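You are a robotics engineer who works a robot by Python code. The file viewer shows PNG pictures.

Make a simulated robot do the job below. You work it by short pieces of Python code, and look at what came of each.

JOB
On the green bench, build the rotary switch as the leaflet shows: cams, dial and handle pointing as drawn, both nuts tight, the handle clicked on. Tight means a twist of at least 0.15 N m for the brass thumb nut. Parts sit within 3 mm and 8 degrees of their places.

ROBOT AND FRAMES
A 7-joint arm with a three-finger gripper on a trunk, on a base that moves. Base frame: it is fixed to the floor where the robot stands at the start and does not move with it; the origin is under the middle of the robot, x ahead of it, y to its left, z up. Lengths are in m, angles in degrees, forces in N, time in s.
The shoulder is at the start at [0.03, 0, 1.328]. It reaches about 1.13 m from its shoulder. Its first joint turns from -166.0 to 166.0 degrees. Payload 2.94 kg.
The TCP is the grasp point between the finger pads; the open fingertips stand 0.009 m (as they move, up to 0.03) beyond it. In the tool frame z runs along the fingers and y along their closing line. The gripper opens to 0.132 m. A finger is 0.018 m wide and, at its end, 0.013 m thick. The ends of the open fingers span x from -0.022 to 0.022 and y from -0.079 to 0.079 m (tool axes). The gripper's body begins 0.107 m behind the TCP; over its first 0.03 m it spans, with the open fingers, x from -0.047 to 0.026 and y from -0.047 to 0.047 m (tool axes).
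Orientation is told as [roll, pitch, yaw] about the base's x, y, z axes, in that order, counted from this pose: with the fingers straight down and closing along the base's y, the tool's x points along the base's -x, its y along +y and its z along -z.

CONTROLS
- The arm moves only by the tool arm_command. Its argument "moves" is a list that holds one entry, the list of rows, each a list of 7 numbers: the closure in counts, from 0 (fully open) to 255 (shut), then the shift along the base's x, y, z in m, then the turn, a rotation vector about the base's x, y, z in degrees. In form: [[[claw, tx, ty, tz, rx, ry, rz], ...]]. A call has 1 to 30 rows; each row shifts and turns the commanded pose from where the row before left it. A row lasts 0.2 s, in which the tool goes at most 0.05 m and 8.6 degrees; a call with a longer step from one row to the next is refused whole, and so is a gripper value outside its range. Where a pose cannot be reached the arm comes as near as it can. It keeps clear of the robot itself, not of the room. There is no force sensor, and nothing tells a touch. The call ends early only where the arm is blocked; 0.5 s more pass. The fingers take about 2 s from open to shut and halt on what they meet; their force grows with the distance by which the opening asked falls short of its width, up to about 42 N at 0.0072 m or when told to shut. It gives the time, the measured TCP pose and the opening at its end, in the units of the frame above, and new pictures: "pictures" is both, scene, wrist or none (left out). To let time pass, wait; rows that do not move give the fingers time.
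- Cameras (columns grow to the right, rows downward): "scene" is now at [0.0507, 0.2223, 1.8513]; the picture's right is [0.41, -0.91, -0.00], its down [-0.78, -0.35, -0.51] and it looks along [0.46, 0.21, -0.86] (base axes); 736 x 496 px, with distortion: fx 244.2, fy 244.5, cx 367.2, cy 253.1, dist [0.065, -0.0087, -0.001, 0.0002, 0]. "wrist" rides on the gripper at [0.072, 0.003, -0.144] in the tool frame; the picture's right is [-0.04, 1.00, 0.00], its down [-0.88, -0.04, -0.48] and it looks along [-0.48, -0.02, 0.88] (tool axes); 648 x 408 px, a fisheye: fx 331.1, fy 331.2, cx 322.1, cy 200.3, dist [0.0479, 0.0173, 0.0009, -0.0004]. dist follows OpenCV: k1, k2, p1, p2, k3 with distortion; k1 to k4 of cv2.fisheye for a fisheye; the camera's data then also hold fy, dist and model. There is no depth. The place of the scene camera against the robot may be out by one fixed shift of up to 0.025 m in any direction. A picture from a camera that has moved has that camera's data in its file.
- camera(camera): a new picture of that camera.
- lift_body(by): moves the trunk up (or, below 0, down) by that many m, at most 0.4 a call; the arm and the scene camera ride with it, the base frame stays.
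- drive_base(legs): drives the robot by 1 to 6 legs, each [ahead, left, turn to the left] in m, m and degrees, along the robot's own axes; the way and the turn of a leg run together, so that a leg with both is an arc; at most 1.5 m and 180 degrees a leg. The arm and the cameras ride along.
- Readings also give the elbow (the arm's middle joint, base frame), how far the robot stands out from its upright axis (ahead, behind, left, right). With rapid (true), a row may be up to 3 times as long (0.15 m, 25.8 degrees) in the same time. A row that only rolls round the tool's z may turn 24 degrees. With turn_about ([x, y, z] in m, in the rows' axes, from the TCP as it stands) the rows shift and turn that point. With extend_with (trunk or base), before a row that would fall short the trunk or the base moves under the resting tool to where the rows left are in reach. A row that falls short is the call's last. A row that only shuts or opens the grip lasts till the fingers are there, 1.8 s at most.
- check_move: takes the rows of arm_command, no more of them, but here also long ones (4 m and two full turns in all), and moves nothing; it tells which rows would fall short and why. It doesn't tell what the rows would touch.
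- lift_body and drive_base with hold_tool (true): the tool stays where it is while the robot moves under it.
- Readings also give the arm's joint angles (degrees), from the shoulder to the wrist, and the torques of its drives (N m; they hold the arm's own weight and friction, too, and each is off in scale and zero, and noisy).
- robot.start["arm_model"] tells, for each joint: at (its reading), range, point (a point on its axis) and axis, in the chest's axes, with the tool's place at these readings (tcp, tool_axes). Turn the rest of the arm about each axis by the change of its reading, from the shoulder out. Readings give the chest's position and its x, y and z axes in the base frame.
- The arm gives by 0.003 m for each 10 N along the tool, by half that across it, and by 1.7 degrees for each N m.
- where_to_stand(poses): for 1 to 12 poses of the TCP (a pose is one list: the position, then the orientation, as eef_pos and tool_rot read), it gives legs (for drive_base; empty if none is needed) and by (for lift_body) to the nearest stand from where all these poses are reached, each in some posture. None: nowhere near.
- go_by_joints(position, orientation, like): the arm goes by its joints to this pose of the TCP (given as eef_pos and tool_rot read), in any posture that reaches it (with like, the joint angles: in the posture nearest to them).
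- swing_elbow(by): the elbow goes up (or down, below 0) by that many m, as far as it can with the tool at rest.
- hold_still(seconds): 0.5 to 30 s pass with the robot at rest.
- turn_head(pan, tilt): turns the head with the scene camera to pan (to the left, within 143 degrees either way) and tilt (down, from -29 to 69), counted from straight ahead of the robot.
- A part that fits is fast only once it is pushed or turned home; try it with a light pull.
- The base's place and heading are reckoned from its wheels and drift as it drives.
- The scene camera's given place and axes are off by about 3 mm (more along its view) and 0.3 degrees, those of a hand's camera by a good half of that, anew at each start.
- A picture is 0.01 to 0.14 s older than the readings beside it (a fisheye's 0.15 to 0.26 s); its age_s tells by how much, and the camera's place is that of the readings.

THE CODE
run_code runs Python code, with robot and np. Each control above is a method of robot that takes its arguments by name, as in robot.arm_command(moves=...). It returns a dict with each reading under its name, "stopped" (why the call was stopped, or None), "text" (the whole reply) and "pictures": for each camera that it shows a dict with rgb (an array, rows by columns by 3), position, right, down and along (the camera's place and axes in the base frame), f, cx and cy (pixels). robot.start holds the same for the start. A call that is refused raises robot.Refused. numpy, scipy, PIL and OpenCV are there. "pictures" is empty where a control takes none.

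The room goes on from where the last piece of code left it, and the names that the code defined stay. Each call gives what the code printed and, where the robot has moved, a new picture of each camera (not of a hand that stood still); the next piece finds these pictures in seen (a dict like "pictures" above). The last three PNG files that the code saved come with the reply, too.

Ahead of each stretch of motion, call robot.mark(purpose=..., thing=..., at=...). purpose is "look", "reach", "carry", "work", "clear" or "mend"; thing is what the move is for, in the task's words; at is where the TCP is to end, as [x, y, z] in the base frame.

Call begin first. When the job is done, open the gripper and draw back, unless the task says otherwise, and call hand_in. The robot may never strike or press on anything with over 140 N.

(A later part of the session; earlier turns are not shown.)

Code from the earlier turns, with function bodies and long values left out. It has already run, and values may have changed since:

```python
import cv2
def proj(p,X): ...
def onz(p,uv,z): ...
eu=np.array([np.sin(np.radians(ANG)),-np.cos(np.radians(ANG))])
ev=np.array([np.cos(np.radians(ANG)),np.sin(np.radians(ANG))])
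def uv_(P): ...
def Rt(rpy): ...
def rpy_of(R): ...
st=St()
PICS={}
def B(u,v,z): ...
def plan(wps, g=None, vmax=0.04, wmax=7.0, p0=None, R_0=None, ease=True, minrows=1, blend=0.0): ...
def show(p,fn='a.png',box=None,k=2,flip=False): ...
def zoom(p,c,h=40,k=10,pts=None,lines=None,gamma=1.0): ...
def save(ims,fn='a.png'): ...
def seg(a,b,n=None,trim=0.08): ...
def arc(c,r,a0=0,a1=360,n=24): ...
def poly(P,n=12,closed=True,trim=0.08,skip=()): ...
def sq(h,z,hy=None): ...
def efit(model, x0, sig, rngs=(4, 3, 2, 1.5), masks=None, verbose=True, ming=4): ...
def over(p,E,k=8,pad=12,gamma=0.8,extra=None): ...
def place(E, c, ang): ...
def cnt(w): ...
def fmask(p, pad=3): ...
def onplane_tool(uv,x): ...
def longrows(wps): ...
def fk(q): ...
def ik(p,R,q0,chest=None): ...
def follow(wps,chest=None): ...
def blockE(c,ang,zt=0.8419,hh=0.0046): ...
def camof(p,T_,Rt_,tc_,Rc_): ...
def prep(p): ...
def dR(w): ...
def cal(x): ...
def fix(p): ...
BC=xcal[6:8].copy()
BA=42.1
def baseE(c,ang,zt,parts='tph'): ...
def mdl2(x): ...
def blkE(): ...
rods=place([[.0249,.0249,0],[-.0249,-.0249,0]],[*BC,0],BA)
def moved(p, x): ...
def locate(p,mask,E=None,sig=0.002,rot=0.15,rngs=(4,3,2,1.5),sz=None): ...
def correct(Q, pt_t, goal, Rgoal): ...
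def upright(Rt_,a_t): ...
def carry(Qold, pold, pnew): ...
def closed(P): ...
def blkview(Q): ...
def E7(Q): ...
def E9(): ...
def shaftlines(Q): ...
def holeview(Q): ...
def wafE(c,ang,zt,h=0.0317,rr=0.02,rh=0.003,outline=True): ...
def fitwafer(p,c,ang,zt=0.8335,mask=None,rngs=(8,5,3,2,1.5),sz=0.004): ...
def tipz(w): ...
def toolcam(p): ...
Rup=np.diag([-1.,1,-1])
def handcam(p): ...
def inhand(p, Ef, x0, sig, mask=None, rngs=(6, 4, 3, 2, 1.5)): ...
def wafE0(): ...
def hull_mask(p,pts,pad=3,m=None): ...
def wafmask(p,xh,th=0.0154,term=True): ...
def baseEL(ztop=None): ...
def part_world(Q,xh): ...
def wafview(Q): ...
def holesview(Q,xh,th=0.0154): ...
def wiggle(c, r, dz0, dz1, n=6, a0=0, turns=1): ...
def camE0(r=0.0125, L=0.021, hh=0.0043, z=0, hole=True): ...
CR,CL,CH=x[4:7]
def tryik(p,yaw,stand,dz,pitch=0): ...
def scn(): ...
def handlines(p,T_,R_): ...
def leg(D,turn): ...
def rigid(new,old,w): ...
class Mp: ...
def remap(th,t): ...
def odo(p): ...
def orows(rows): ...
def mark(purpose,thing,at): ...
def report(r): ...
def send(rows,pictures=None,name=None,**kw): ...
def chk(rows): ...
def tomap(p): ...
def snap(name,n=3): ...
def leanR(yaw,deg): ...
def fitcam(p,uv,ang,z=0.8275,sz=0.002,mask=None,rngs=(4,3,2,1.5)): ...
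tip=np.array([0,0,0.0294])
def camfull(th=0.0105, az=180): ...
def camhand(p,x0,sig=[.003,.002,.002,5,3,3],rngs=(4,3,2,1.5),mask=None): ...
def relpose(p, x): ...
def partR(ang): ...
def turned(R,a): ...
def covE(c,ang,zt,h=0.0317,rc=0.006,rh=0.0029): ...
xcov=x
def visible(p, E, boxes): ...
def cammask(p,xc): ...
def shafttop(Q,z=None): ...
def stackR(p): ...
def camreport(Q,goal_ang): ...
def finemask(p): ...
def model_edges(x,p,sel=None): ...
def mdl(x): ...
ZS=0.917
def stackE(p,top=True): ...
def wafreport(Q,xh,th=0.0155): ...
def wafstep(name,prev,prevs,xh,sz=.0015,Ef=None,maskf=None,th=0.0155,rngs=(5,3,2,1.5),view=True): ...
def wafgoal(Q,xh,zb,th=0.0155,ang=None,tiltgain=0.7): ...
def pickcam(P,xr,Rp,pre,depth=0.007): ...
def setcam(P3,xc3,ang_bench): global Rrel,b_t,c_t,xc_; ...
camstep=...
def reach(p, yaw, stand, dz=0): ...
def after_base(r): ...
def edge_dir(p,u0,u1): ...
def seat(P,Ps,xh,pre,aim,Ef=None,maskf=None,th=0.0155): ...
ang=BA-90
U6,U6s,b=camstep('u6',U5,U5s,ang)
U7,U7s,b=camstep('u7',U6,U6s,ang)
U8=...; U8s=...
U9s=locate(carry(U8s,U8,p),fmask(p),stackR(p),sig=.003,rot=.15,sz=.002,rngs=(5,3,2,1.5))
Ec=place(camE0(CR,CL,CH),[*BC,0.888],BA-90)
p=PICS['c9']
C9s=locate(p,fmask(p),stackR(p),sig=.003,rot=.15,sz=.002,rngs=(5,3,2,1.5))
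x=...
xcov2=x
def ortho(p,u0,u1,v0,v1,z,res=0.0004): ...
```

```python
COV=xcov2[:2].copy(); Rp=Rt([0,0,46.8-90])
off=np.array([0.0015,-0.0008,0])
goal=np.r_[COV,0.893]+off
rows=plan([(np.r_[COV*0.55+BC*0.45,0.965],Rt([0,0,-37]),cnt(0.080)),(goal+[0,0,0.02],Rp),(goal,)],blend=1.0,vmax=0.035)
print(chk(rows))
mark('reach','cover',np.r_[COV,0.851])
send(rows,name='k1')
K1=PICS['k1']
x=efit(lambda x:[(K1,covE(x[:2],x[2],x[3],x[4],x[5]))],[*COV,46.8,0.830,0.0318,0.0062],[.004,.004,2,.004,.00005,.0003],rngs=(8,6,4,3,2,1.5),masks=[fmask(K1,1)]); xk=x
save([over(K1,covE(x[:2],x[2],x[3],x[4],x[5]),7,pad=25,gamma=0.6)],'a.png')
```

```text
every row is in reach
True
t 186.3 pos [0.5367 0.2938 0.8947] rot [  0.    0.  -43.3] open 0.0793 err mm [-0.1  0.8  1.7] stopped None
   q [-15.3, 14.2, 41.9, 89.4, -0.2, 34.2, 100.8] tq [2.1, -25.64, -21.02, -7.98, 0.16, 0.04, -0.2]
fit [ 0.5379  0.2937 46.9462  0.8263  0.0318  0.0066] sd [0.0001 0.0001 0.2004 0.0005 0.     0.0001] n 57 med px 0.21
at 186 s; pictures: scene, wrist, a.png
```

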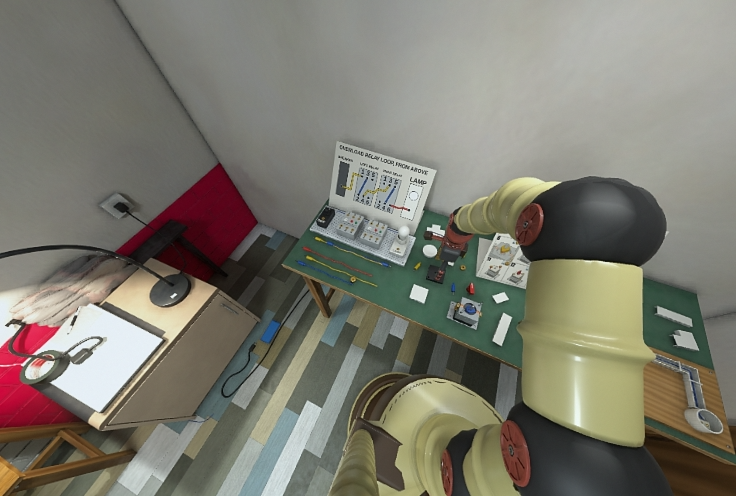

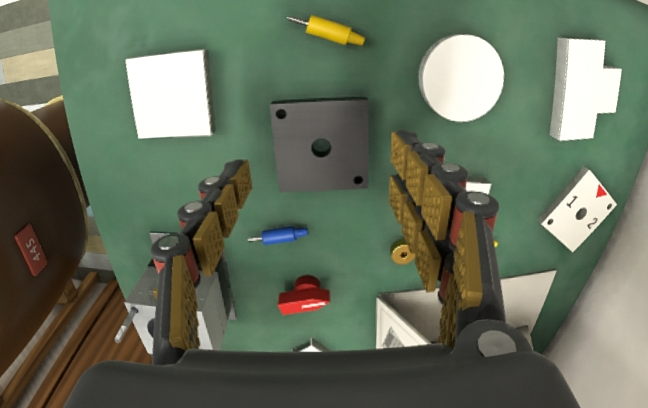

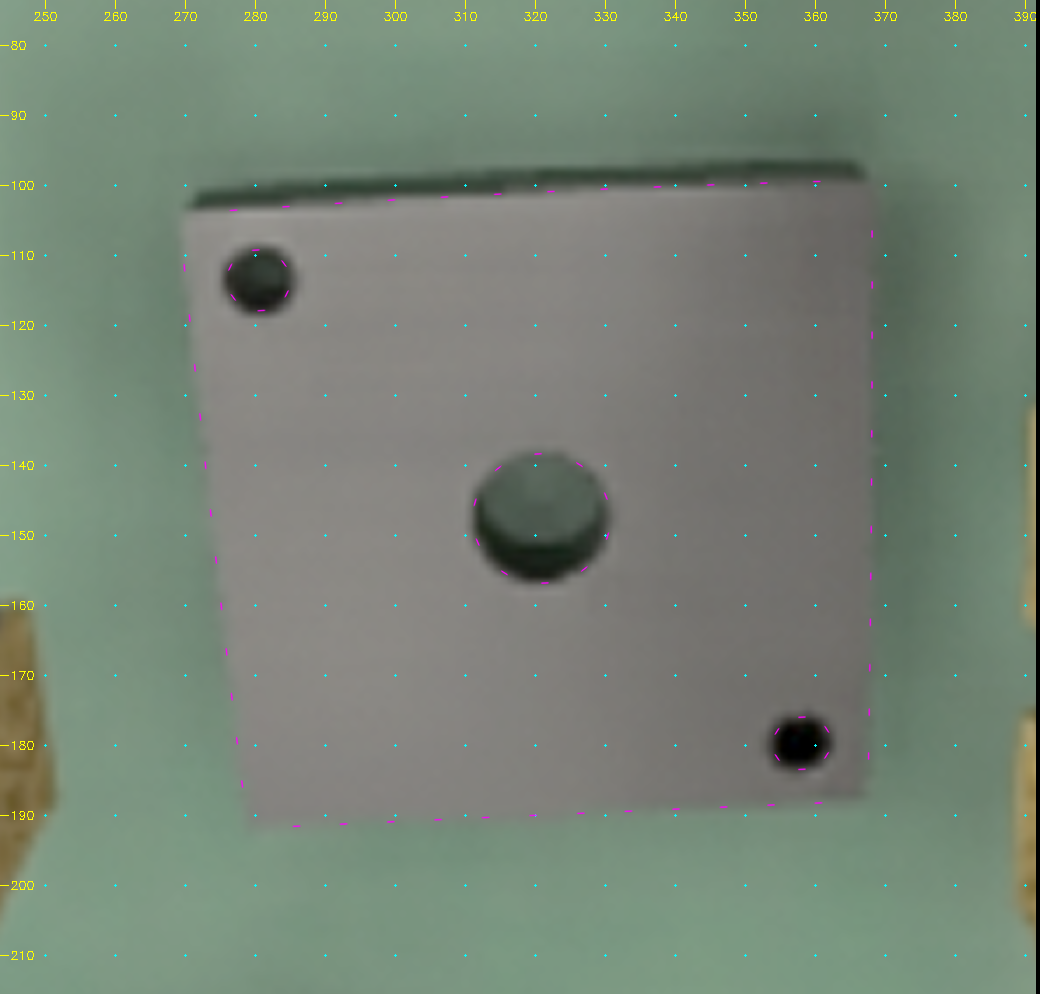

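```python
def covE0(th=0.010,h=.0318,rc=.0065,rh=.003,bot=True):
    E=[poly(sq(h,0),12),arc([0,0,0],rc,n=12),arc([.0249,.0249,0],rh,n=8),arc([-.0249,-.0249,0],rh,n=8)]
    if bot: E+= [seg([-h,-h,-th],[-h,h,-th],12),arc([0,0,-th],rc,-50,50,6)]
    return np.concatenate(E)
x=efit(lambda x:[(K1,place(covE0(x[4],x[5],x[6],x[7]),[x[0],x[1],x[3]],x[2]))],[*xk[:4],.010,.0318,.0065,.003],[.002,.002,1,.003,.002,.00005,.0003,.0003],rngs=(2,1.5,1.5),masks=[fmask(K1,1)])
print(tipz(.08),tipz(.064),tip)
xk=x; zt=0.8272
p_,R_=correct(K1,np.array([0,0,tipz(.064)]),np.r_[xk[:2],zt-0.007],Rt([0,0,xk[2]-90]))
print(p_,rpy_of(R_))
send(plan([(p_+[0,0,0.012],R_),(p_,)],vmax=0.012),name='k2')
K2=PICS['k2']
xh,q,E=inhand(K2,covE0(xk[4]),[0,0,-.022,90,0,0],[.003,.003,.003,2,.2,.2],mask=fmask(K2,1))
save([over(q,E,6,pad=35,gamma=0.6)],'a.png')
```

```text
fit [ 0.5379  0.2937 46.876   0.8262  0.0114  0.0318  0.0066  0.0032] sd [0.0001 0.0001 0.1506 0.0005 0.0005 0.     0.0001 0.0001] n 81 med px 0.17
0.026742840958133215 0.028887604807803148 [0.     0.     0.0294]
[0.5381 0.293  0.8478] [  0.0003   0.0753 -43.0086]
t 187.9 pos [0.5386 0.293  0.8483] rot [ -0.3   0.3 -42.8] open 0.0793 err mm [0.6 0.1 0.5] stopped None
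   q [-14.9, 18.5, 43.7, 87.4, 0.8, 30.3, 99.0] tq [2.2, -28.25, -21.19, -6.96, 0.16, -0.01, -0.2]
fit [ 0.0001 -0.0005 -0.0185 89.4257  0.0298 -0.0968] sd [0.0001 0.0001 0.0003 0.1435 0.1883 0.1772] n 81 med px 0.23
at 188 s; pictures: scene, wrist, a.png
```

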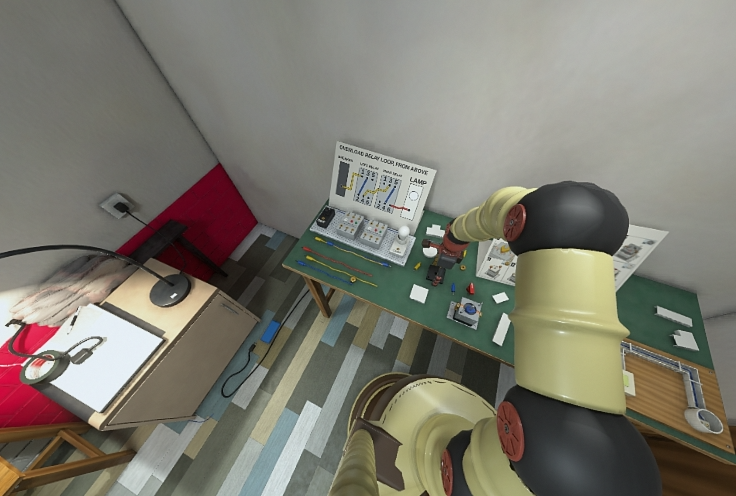

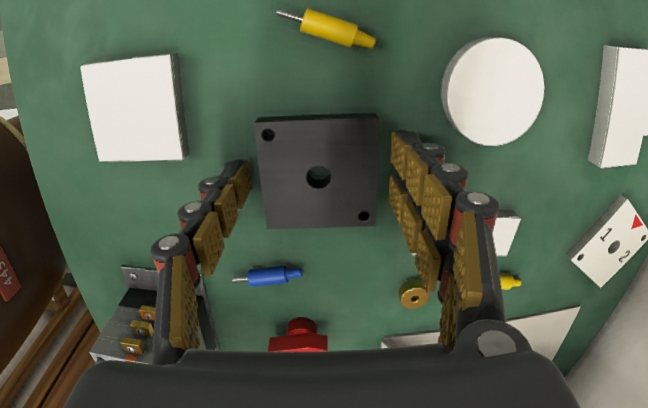

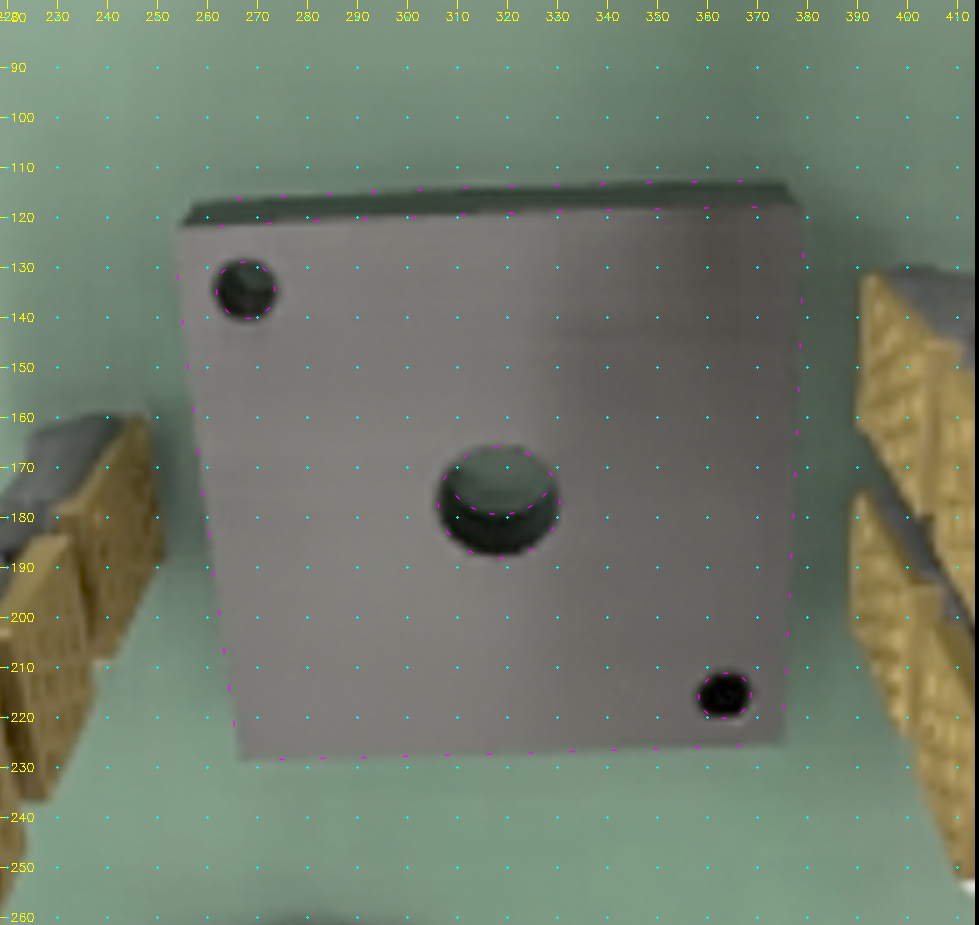

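```python
send([[255,0,0,0.0015,0,0,0],[255,0,0,0,0,0,0],[255,0,0,0,0,0,0]],name='k3')
K3=PICS['k3']; CTH=0.0112
cE=covE0(CTH,rc=.0066,rh=.0032)
xh,q,E=inhand(K3,cE,[0,0,-.020,90,0,0],[.003,.003,.003,2,.4,.4],mask=fmask(K3,1))
save([over(q,E,6,pad=35,gamma=0.6)],'a.png')
```

```text
t 189.4 pos [0.537  0.2932 0.849 ] rot [ -0.2   0.2 -42.8] open 0.0638 err mm [-1.   0.3 -0.3] stopped None
   q [-15.0, 18.3, 43.7, 87.6, 0.6, 30.3, 99.3] tq [1.49, -28.2, -21.45, -7.08, 0.02, 0.04, -0.12]
fit [-0.0003 -0.     -0.0194 89.6854 -0.0563 -0.2508] sd [0.0001 0.0001 0.0003 0.1508 0.3266 0.2795] n 71 med px 0.19
at 189 s; pictures: scene, wrist, a.png
```

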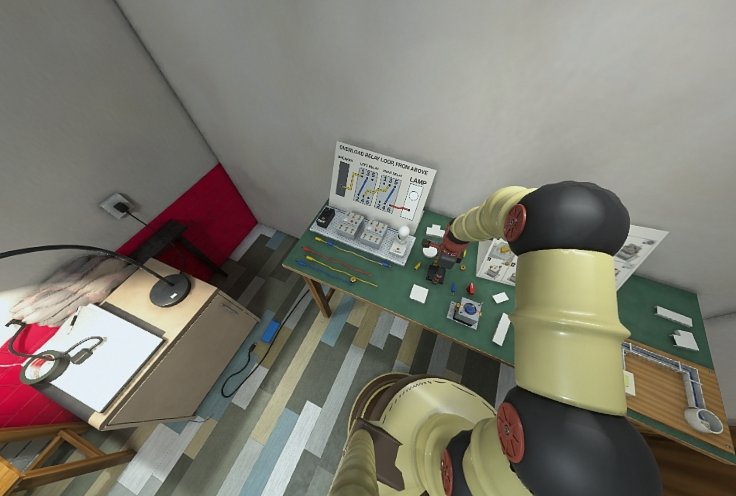

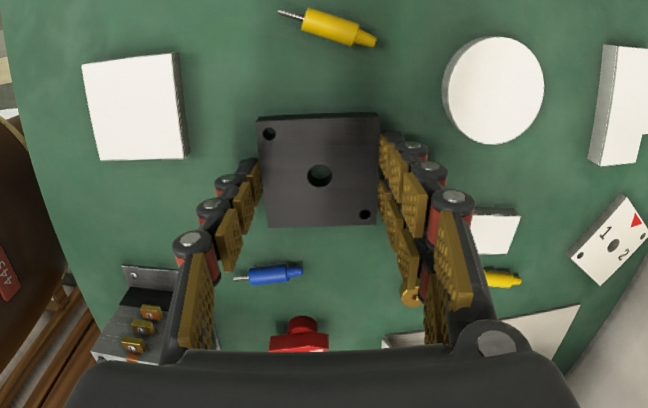

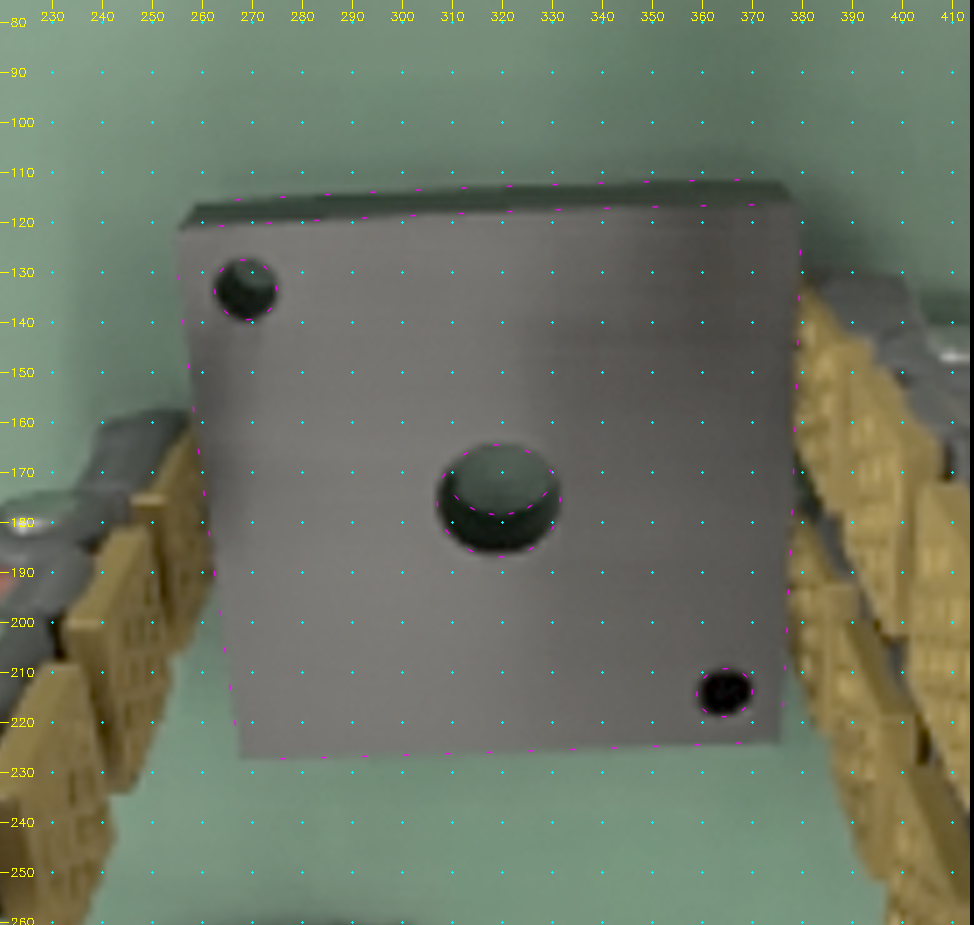

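```python
covmask=lambda p,xh: wafmask(p,xh,th=CTH,term=False)
yaw=BA-xh[3]; Rg=Rt([-0.1,-0.4,yaw+0.1])
pg=np.r_[BC,0.9246+CTH-xh[2]]+np.array([0.002,-0.0005,-0.001])
wps=[(st.p+[0,0,0.035],),(np.r_[st.p[:2]*0.8+pg[:2]*0.2,0.955],Rt([0,0,-44.5])),(np.r_[st.p[:2]*0.2+pg[:2]*0.8,pg[2]+0.018],Rg),(pg+[0,0,0.01],),(pg,)]
rows=plan(wps,vmax=0.03,blend=0.7)
print(len(rows),chk(rows))
mark('carry','cover',np.r_[BC,0.8885+CTH-xh[2]])
send(rows,name='k4')
p=PICS['k4']
Q=locate(p,covmask(p,xh),stackR(p),sig=.003,rot=.3,sz=.002,rngs=(8,5,3,2,1.5))
x2,q,E=inhand(p,cE,xh,[.001,.001,.001,.5,.3,.3],mask=fmask(p,1),rngs=(3,2,1.5)); cb,da=wafreport(Q,x2,CTH); K4,K4s=p,Q
save([zoom(Q,(318,130),(70,100),5,gamma=.6,lines=[proj(Q,np.array([e[0],e[0]+(e[1]-e[0])/np.linalg.norm(e[1]-e[0])*0.001])) for e in stackR(Q)]),zoom(Q,(320,170),(20,24),14,gamma=0.6,lines=[proj(Q,place(closed(sq(.0027,ZS)),[*BC,0],BA))])],'a.png')
```

```text
every row is in reach
11 True
t 192.0 pos [0.5418 0.1196 0.9556] rot [ -0.4  -0.2 -47.5] open 0.0638 err mm [0.  2.  1.4] stopped None
   q [-1.2, -6.2, 43.6, 109.9, -0.2, 32.9, 90.9] tq [1.48, -18.13, -19.18, -7.53, 0.01, 0.0, -0.14]
fit [-0.0013  0.0005  0.0035  0.6807  0.5426 -0.1684] sd [0.0004 0.0004 0.0004 0.1635 0.1647 0.0532] n 68 med px 0.19
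tcp [0.5396 0.1198 0.9589] cmd [0.5418 0.1177 0.9542] true-cmd mm [-2.2  2.2  4.7] rpy [ -0.34   0.73 -47.69]
fit [-0.0001 -0.     -0.0196 89.6997 -0.0811 -0.2929] sd [0.0001 0.0001 0.0003 0.138  0.2636 0.2437] n 69 med px 0.2
bottom z 0.9281 offset uv mm [-1.83  0.75] angle -0.08 tilt [ 0.6  -0.04]
at 192 s; pictures: scene, wrist, a.png
```

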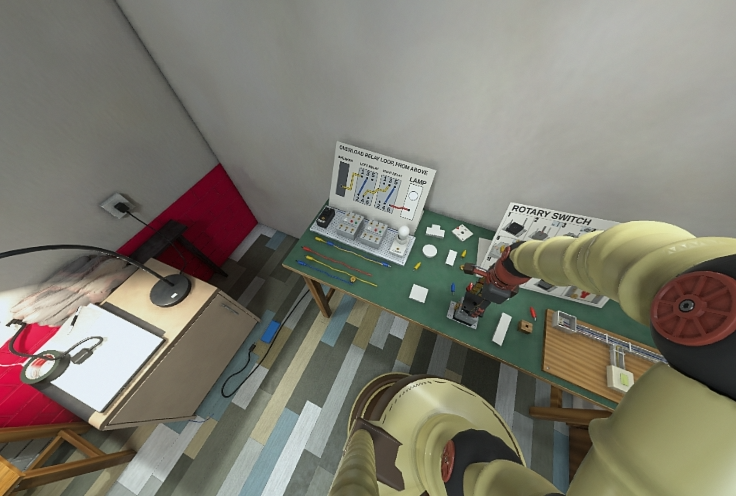

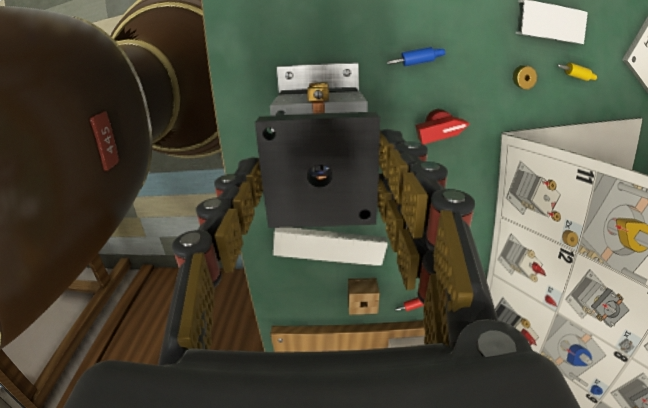

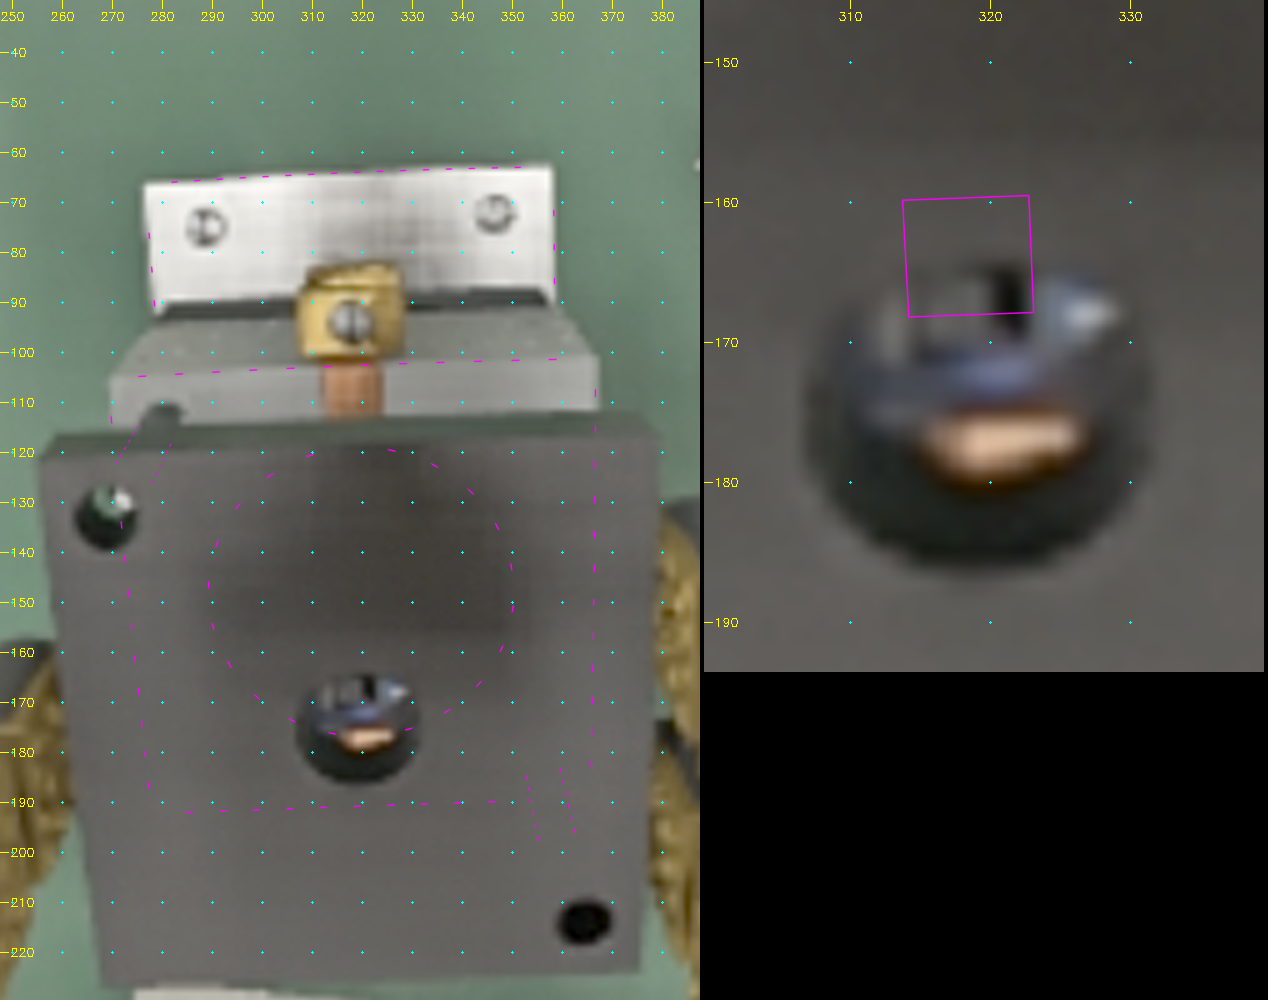

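```python
xh=(np.array(x2)+np.array(xh))/2
p_,R_=wafgoal(K4s,xh,0.9168,th=CTH,tiltgain=0.5)
send(plan([(p_+B(-0.0004,0,0.005),R_),(p_+B(-0.0004,0,0.0012),)],vmax=0.004),name='k5')
def covstep(name,prev,prevs,xh,Ef,maskf,th,sz=.0015):
    P,Ps,cb,da,x2=wafstep(name,prev,prevs,xh,view=False,Ef=Ef,maskf=maskf,th=th,sz=sz); Q=Ps
    rl=[proj(Q,place(arc([0,0,0.9166],.0016,n=16)[:,0],[*r,0],BA)) for r in rods]
    ims=[zoom(Q,(318,130),(70,100),4,gamma=.6,lines=[proj(Q,np.array([e[0],e[0]+(e[1]-e[0])/np.linalg.norm(e[1]-e[0])*0.001])) for e in stackR(Q)]),zoom(Q,(320,172),(16,20),12,gamma=0.6,lines=[proj(Q,place(closed(sq(.0027,ZS)),[*BC,0],BA))])]
    for r in rods: ims.append(zoom(Q,proj(Q,[[*r,0.9166]])[0],(12,14),12,gamma=.6,lines=rl))
    save(ims,'a.png'); return P,Ps,cb,da,x2
K5,K5s,cb,da,_=covstep('k5',K4,K4s,xh,cE,covmask,CTH)
```

```text
t 193.3 pos [0.5422 0.1173 0.9443] rot [ -0.3  -0.6 -47.4] open 0.0638 err mm [0.2 1.3 0.3] stopped None
   q [-1.3, -5.4, 44.4, 109.8, -1.1, 31.3, 91.8] tq [2.03, -18.57, -19.62, -7.32, 0.12, 0.05, -0.19]
fit [-0.0007  0.     -0.0014  0.0113  0.0108 -0.0692] sd [0.0002 0.0002 0.0003 0.0841 0.0832 0.0513] n 66 med px 0.18
tcp [0.5396 0.1175 0.9466] cmd [0.5421 0.1161 0.944 ] true-cmd mm [-2.4  1.4  2.5] rpy [ -0.27   0.24 -47.73]
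fit [-0.0001 -0.     -0.0197 89.7013 -0.1134 -0.2921] sd [0.0001 0.0001 0.0003 0.1368 0.2678 0.2449] n 66 med px 0.18
bottom z 0.9157 offset uv mm [ 0.2  -0.79] angle -0.12 tilt [0.25 0.3 ]
Traceback (most recent call last):
  File "code114", line 10, in <module>
    K5,K5s,cb,da,_=covstep('k5',K4,K4s,xh,cE,covmask,CTH)
                   ~~~~~~~^^^^^^^^^^^^^^^^^^^^^^^^^^^^^^^
  File "code114", line 6, in covstep
    rl=[proj(Q,place(arc([0,0,0.9166],.0016,n=16)[:,0],[*r,0],BA)) for r in rods]
               ~~~~~^^^^^^^^^^^^^^^^^^^^^^^^^^^^^^^^^^^^^^^^^^^^^
  File "code16", line 77, in place
    return np.array(E)@Rz(ang-90).T+np.array(c)
           ~~~~~~~~~~~~~~~~~~~~~~~~^~~~~~~~~~~~
ValueError: operands could not be broadcast together with shapes (16,3) (4,)
at 193 s; pictures: scene, wrist
```

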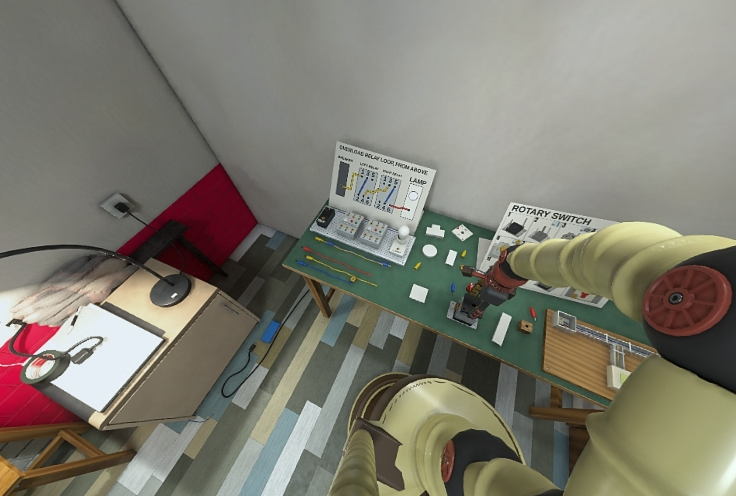

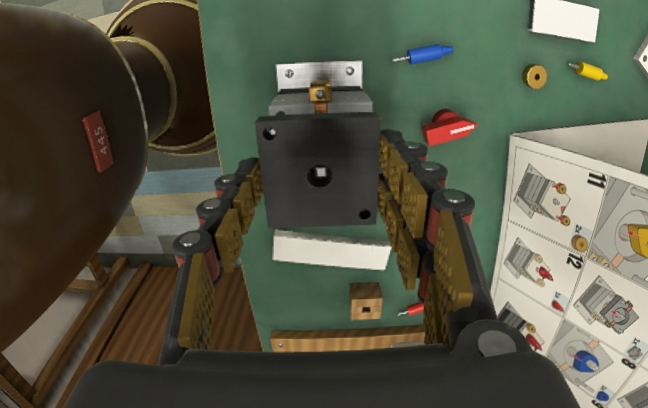

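```python
def covstep(name,prev,prevs,xh,Ef,maskf,th,sz=.0015):
    P,Ps,cb,da,x2=wafstep(name,prev,prevs,xh,view=False,Ef=Ef,maskf=maskf,th=th,sz=sz); Q=Ps
    rl=[proj(Q,place(arc([0,0,0.9166],.0016,n=16)[:,0],[*r[:2],0],BA)) for r in rods]
    ims=[zoom(Q,(318,130),(70,100),4,gamma=.6,lines=[proj(Q,np.array([e[0],e[0]+(e[1]-e[0])/np.linalg.norm(e[1]-e[0])*0.001])) for e in stackR(Q)]),zoom(Q,(320,172),(16,20),12,gamma=0.6,lines=[proj(Q,place(closed(sq(.0027,ZS)),[*BC,0],BA))])]
    for r in rods: ims.append(zoom(Q,proj(Q,[[*r[:2],0.9166]])[0],(12,14),12,gamma=.6,lines=rl))
    save(ims,'a.png'); return P,Ps,cb,da,x2
K5,K5s,cb,da,_=covstep('k5',K4,K4s,xh,cE,covmask,CTH)
print(rods)
```

```text
fit [-0.0007  0.     -0.0014  0.0113  0.0108 -0.0692] sd [0.0002 0.0002 0.0003 0.0841 0.0832 0.0513] n 66 med px 0.18
tcp [0.5396 0.1175 0.9466] cmd [0.5421 0.1161 0.944 ] true-cmd mm [-2.4  1.4  2.5] rpy [ -0.27   0.24 -47.73]
fit [-0.0001 -0.     -0.0197 89.7013 -0.1134 -0.2921] sd [0.0001 0.0001 0.0003 0.1368 0.2678 0.2449] n 66 med px 0.18
bottom z 0.9157 offset uv mm [ 0.2  -0.79] angle -0.12 tilt [0.25 0.3 ]
[[0.575  0.1164 0.    ]
 [0.5046 0.12   0.    ]]
at 193 s; pictures: a.png
```

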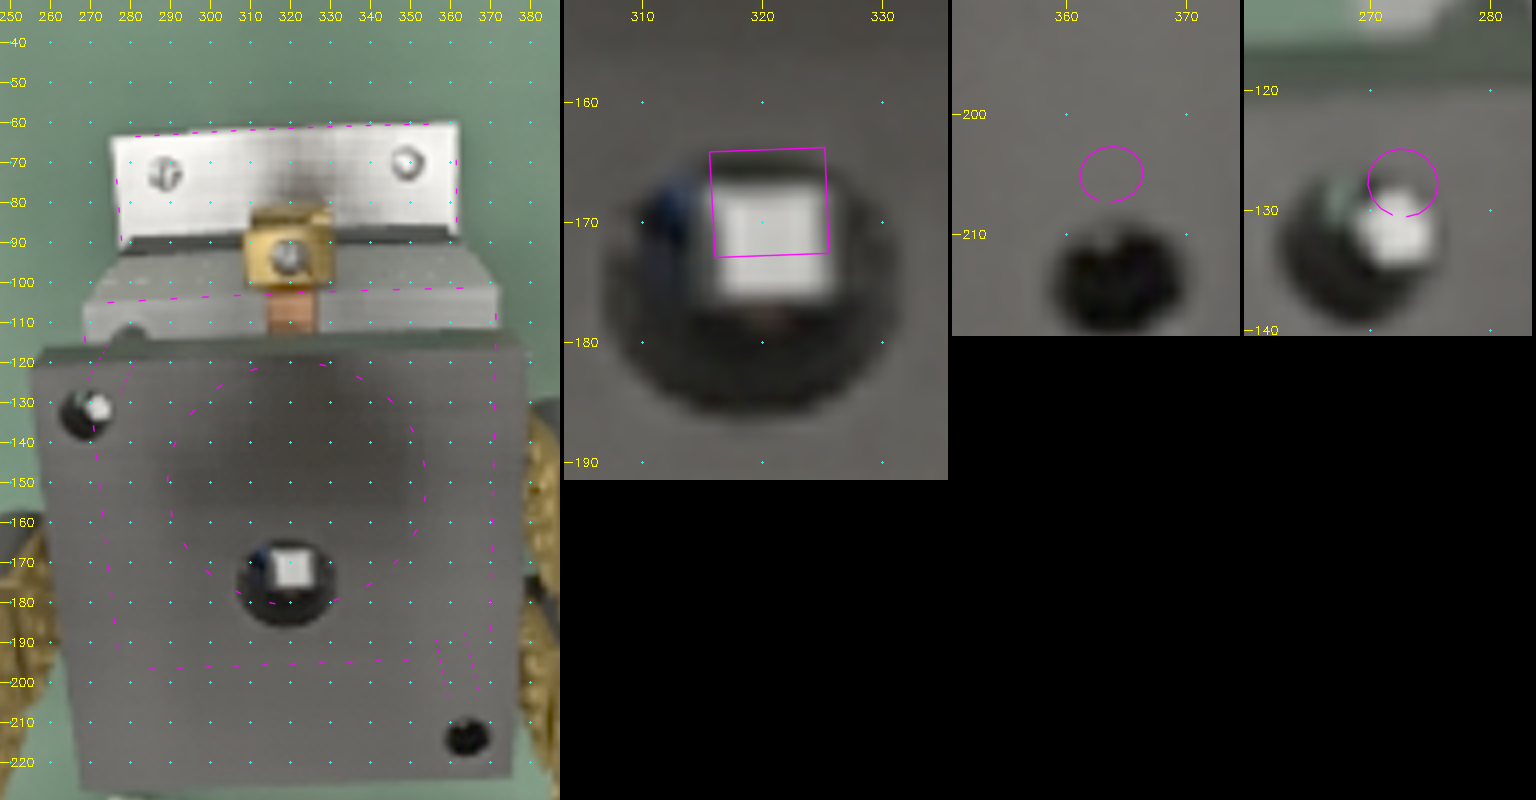

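```python
for uvp,r in [((272.2,131.2),rods[1]),((321,171.8),np.r_[BC,0])]:
    w=onz(K5s,[uvp],0.9168)[0]; print(((uv_(w)-uv_(r))*1000).round(2))
c=st.p+B(0.0015,0.0005,0)
send(wiggle(c,0.0006,0.0003,-0.004,a0=20),name='k6')
K6,K6s,cb,da,_=covstep('k6',K5,K5s,xh,cE,covmask,CTH)
```

```text
[ 1.87 -0.44]
[2.18 0.12]
t 195.2 pos [0.5427 0.1172 0.9408] rot [ -0.1  -0.5 -47.4] open 0.0638 err mm [-0.7  1.9  0.8] stopped None
   q [-0.9, -5.1, 44.6, 109.6, -0.8, 30.9, 91.0] tq [2.55, -18.36, -18.85, -7.01, -0.15, -0.11, -0.19]
fit [ 0.0005 -0.0007 -0.0005  0.0282  0.0068  0.0307] sd [0.0002 0.0002 0.0003 0.0801 0.0789 0.0445] n 68 med px 0.19
tcp [0.5411 0.1164 0.9426] cmd [0.5434 0.1153 0.94  ] true-cmd mm [-2.3  1.1  2.5] rpy [ -0.11   0.48 -47.63]
fit [-0.0001 -0.     -0.0198 89.6837 -0.0982 -0.3221] sd [0.0001 0.0001 0.0003 0.1383 0.2662 0.2444] n 66 med px 0.18
bottom z 0.9116 offset uv mm [ 1.9  -0.33] angle -0.05 tilt [0.25 0.02]
at 195 s; pictures: scene, wrist, a.png
```

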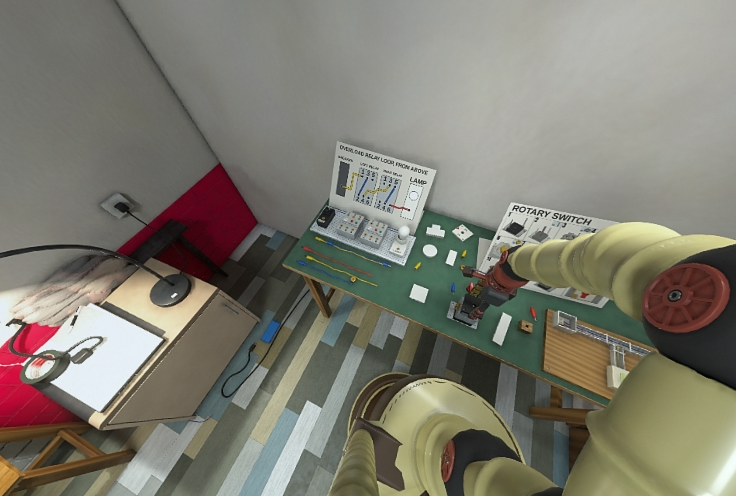

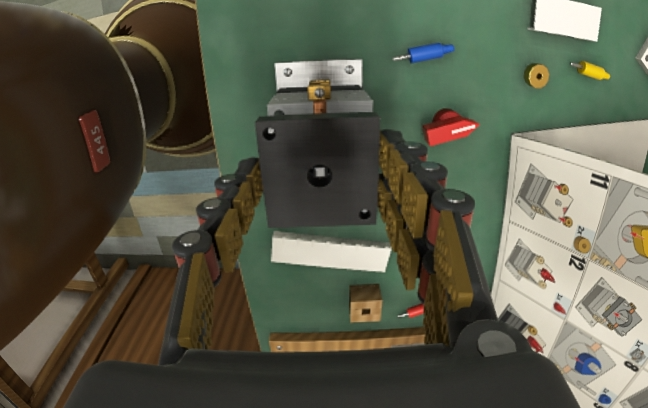

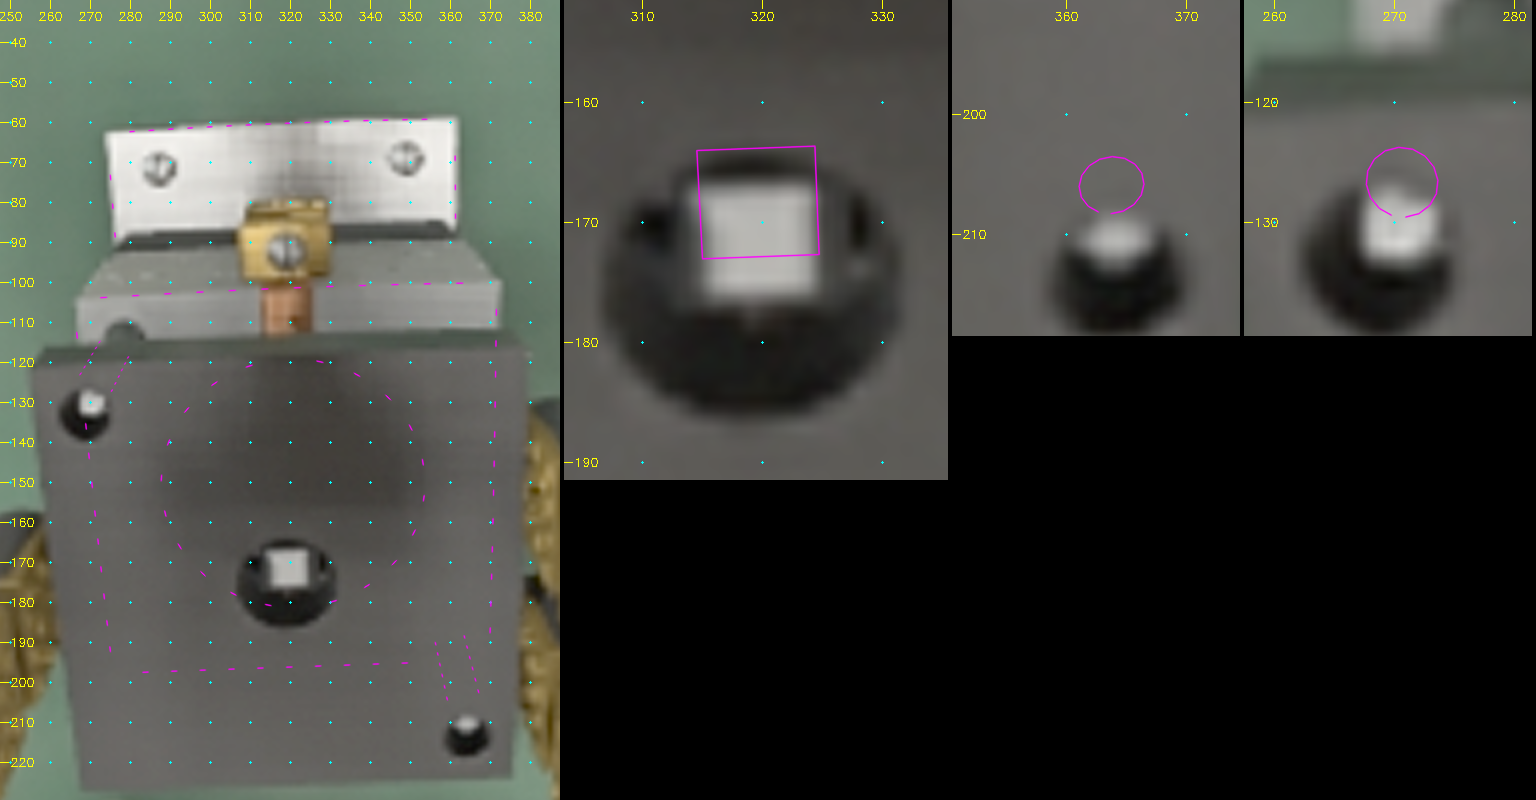

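```python
send(plan([(st.p+[0,0,-0.0235],)],vmax=0.006),name='k7')
K7,K7s,cb,da,_=covstep('k7',K6,K6s,xh,cE,covmask,CTH)
```

```text
t 196.6 pos [0.5421 0.1174 0.92  ] rot [ -0.4  -0.3 -47.6] open 0.0636 err mm [-1.3  2.1  3.5] stopped None
   q [-0.9, -3.0, 46.0, 108.8, -0.5, 28.5, 90.8] tq [2.03, -16.36, -17.13, -5.92, 0.09, 0.11, -0.27]
fit [ 0.0006  0.0002 -0.0003 -0.0371 -0.0489  0.0051] sd [0.0002 0.0002 0.0003 0.0832 0.0815 0.0474] n 65 med px 0.16
tcp [0.5417 0.1175 0.9214] cmd [0.5434 0.1153 0.9165] true-cmd mm [-1.7  2.2  4.8] rpy [ -0.34   0.57 -47.79]
fit [-0.0008  0.0001 -0.0182 89.5433 -0.0127 -0.8686] sd [0.0001 0.0001 0.0003 0.1525 0.2672 0.2531] n 68 med px 0.31
bottom z 0.8920 offset uv mm [0.9 0.9] angle -0.34 tilt [0.06 0.46]
at 197 s; pictures: scene, wrist, a.png
```

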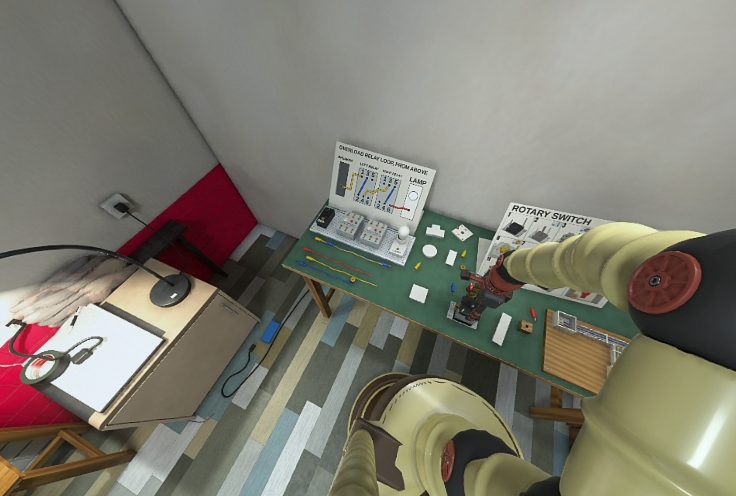

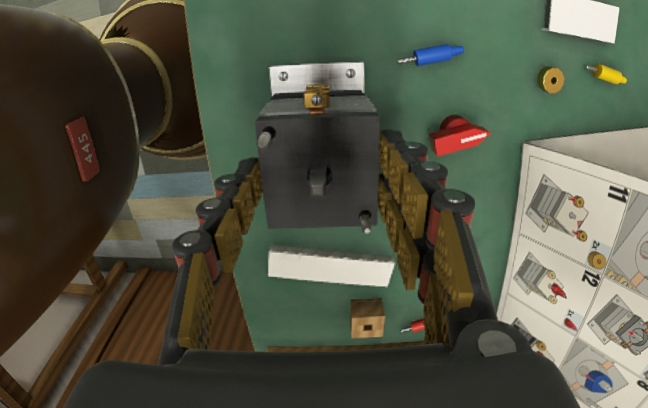

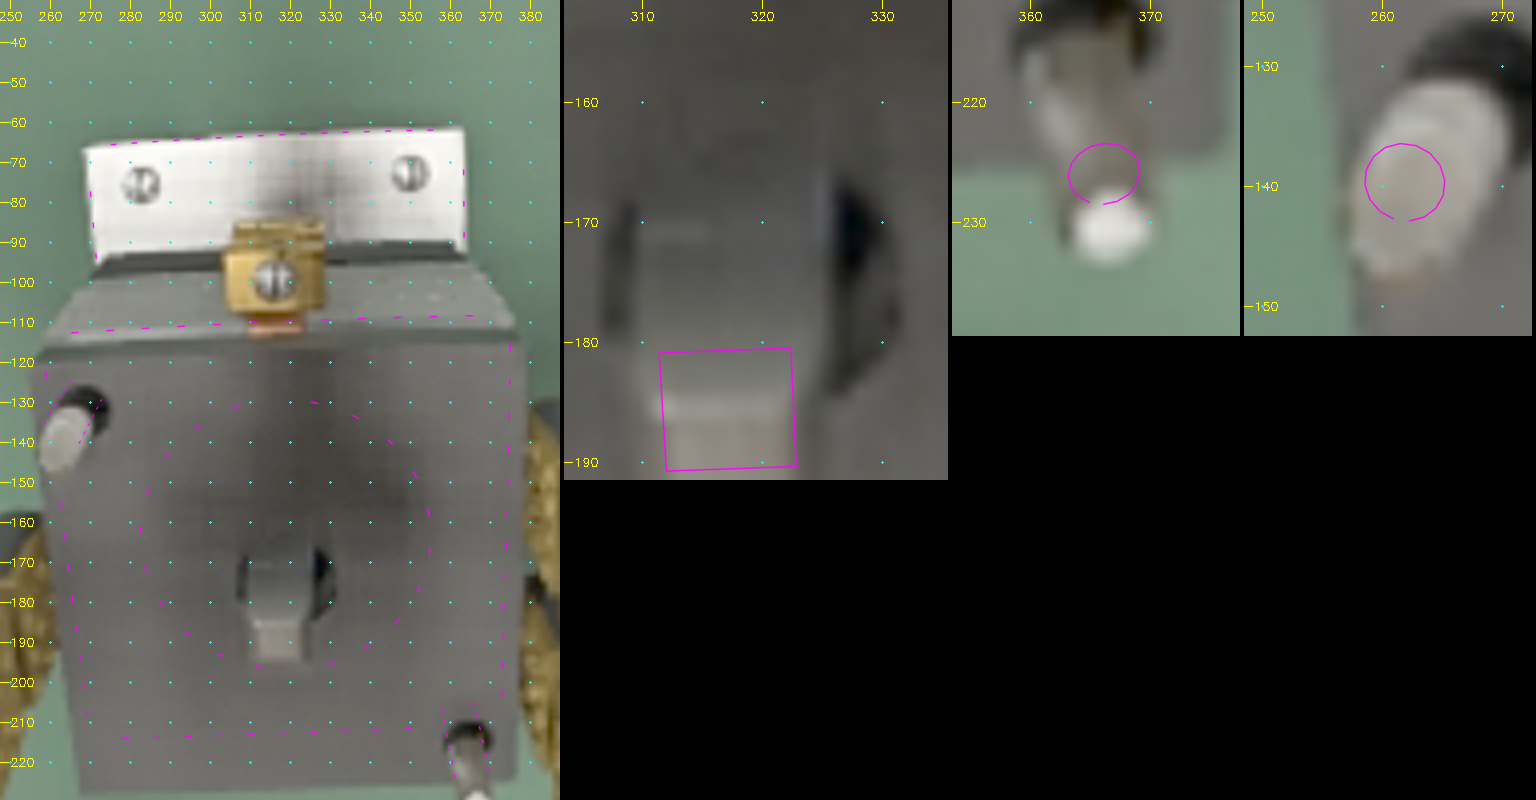

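```python
save([zoom(K7,(290,112),(40,24),18,gamma=.8)],'a.png')
save([zoom(K7,(350,110),(40,24),18,gamma=.8)],'b.png')
q=handcam(K7); xk7=_
c,Rp=part_world({'Rt':Rup,'T':np.zeros(3)},xk7)
print(xk7)
for uvp,sg in [((366.6,230.6),1),((261,143.5),-1)]:
    # height of rod tip above the cover top, assuming it's on the hole axis
    h=c+Rp@np.array([sg*.0249,sg*.0249,0]); zs=np.arange(0.005,0.03,0.0002); d=np.linalg.norm(proj(q,h+zs[:,None]*Rp[:,2])-uvp,axis=1); print(zs[d.argmin()],d.min())
zs=np.arange(0.005,0.03,0.0002); d=np.linalg.norm(proj(q,c+zs[:,None]*Rp[:,2])-(317.3,190),axis=1); print(zs[d.argmin()],d.min())
```

```text
[-0.0008  0.0001 -0.0182 89.5433 -0.0127 -0.8686]
0.016199999999999982 1.88581467484021
0.018799999999999976 1.8828679595382163
0.01719999999999998 2.0373222615029936
at 197 s; pictures: a.png, b.png
```

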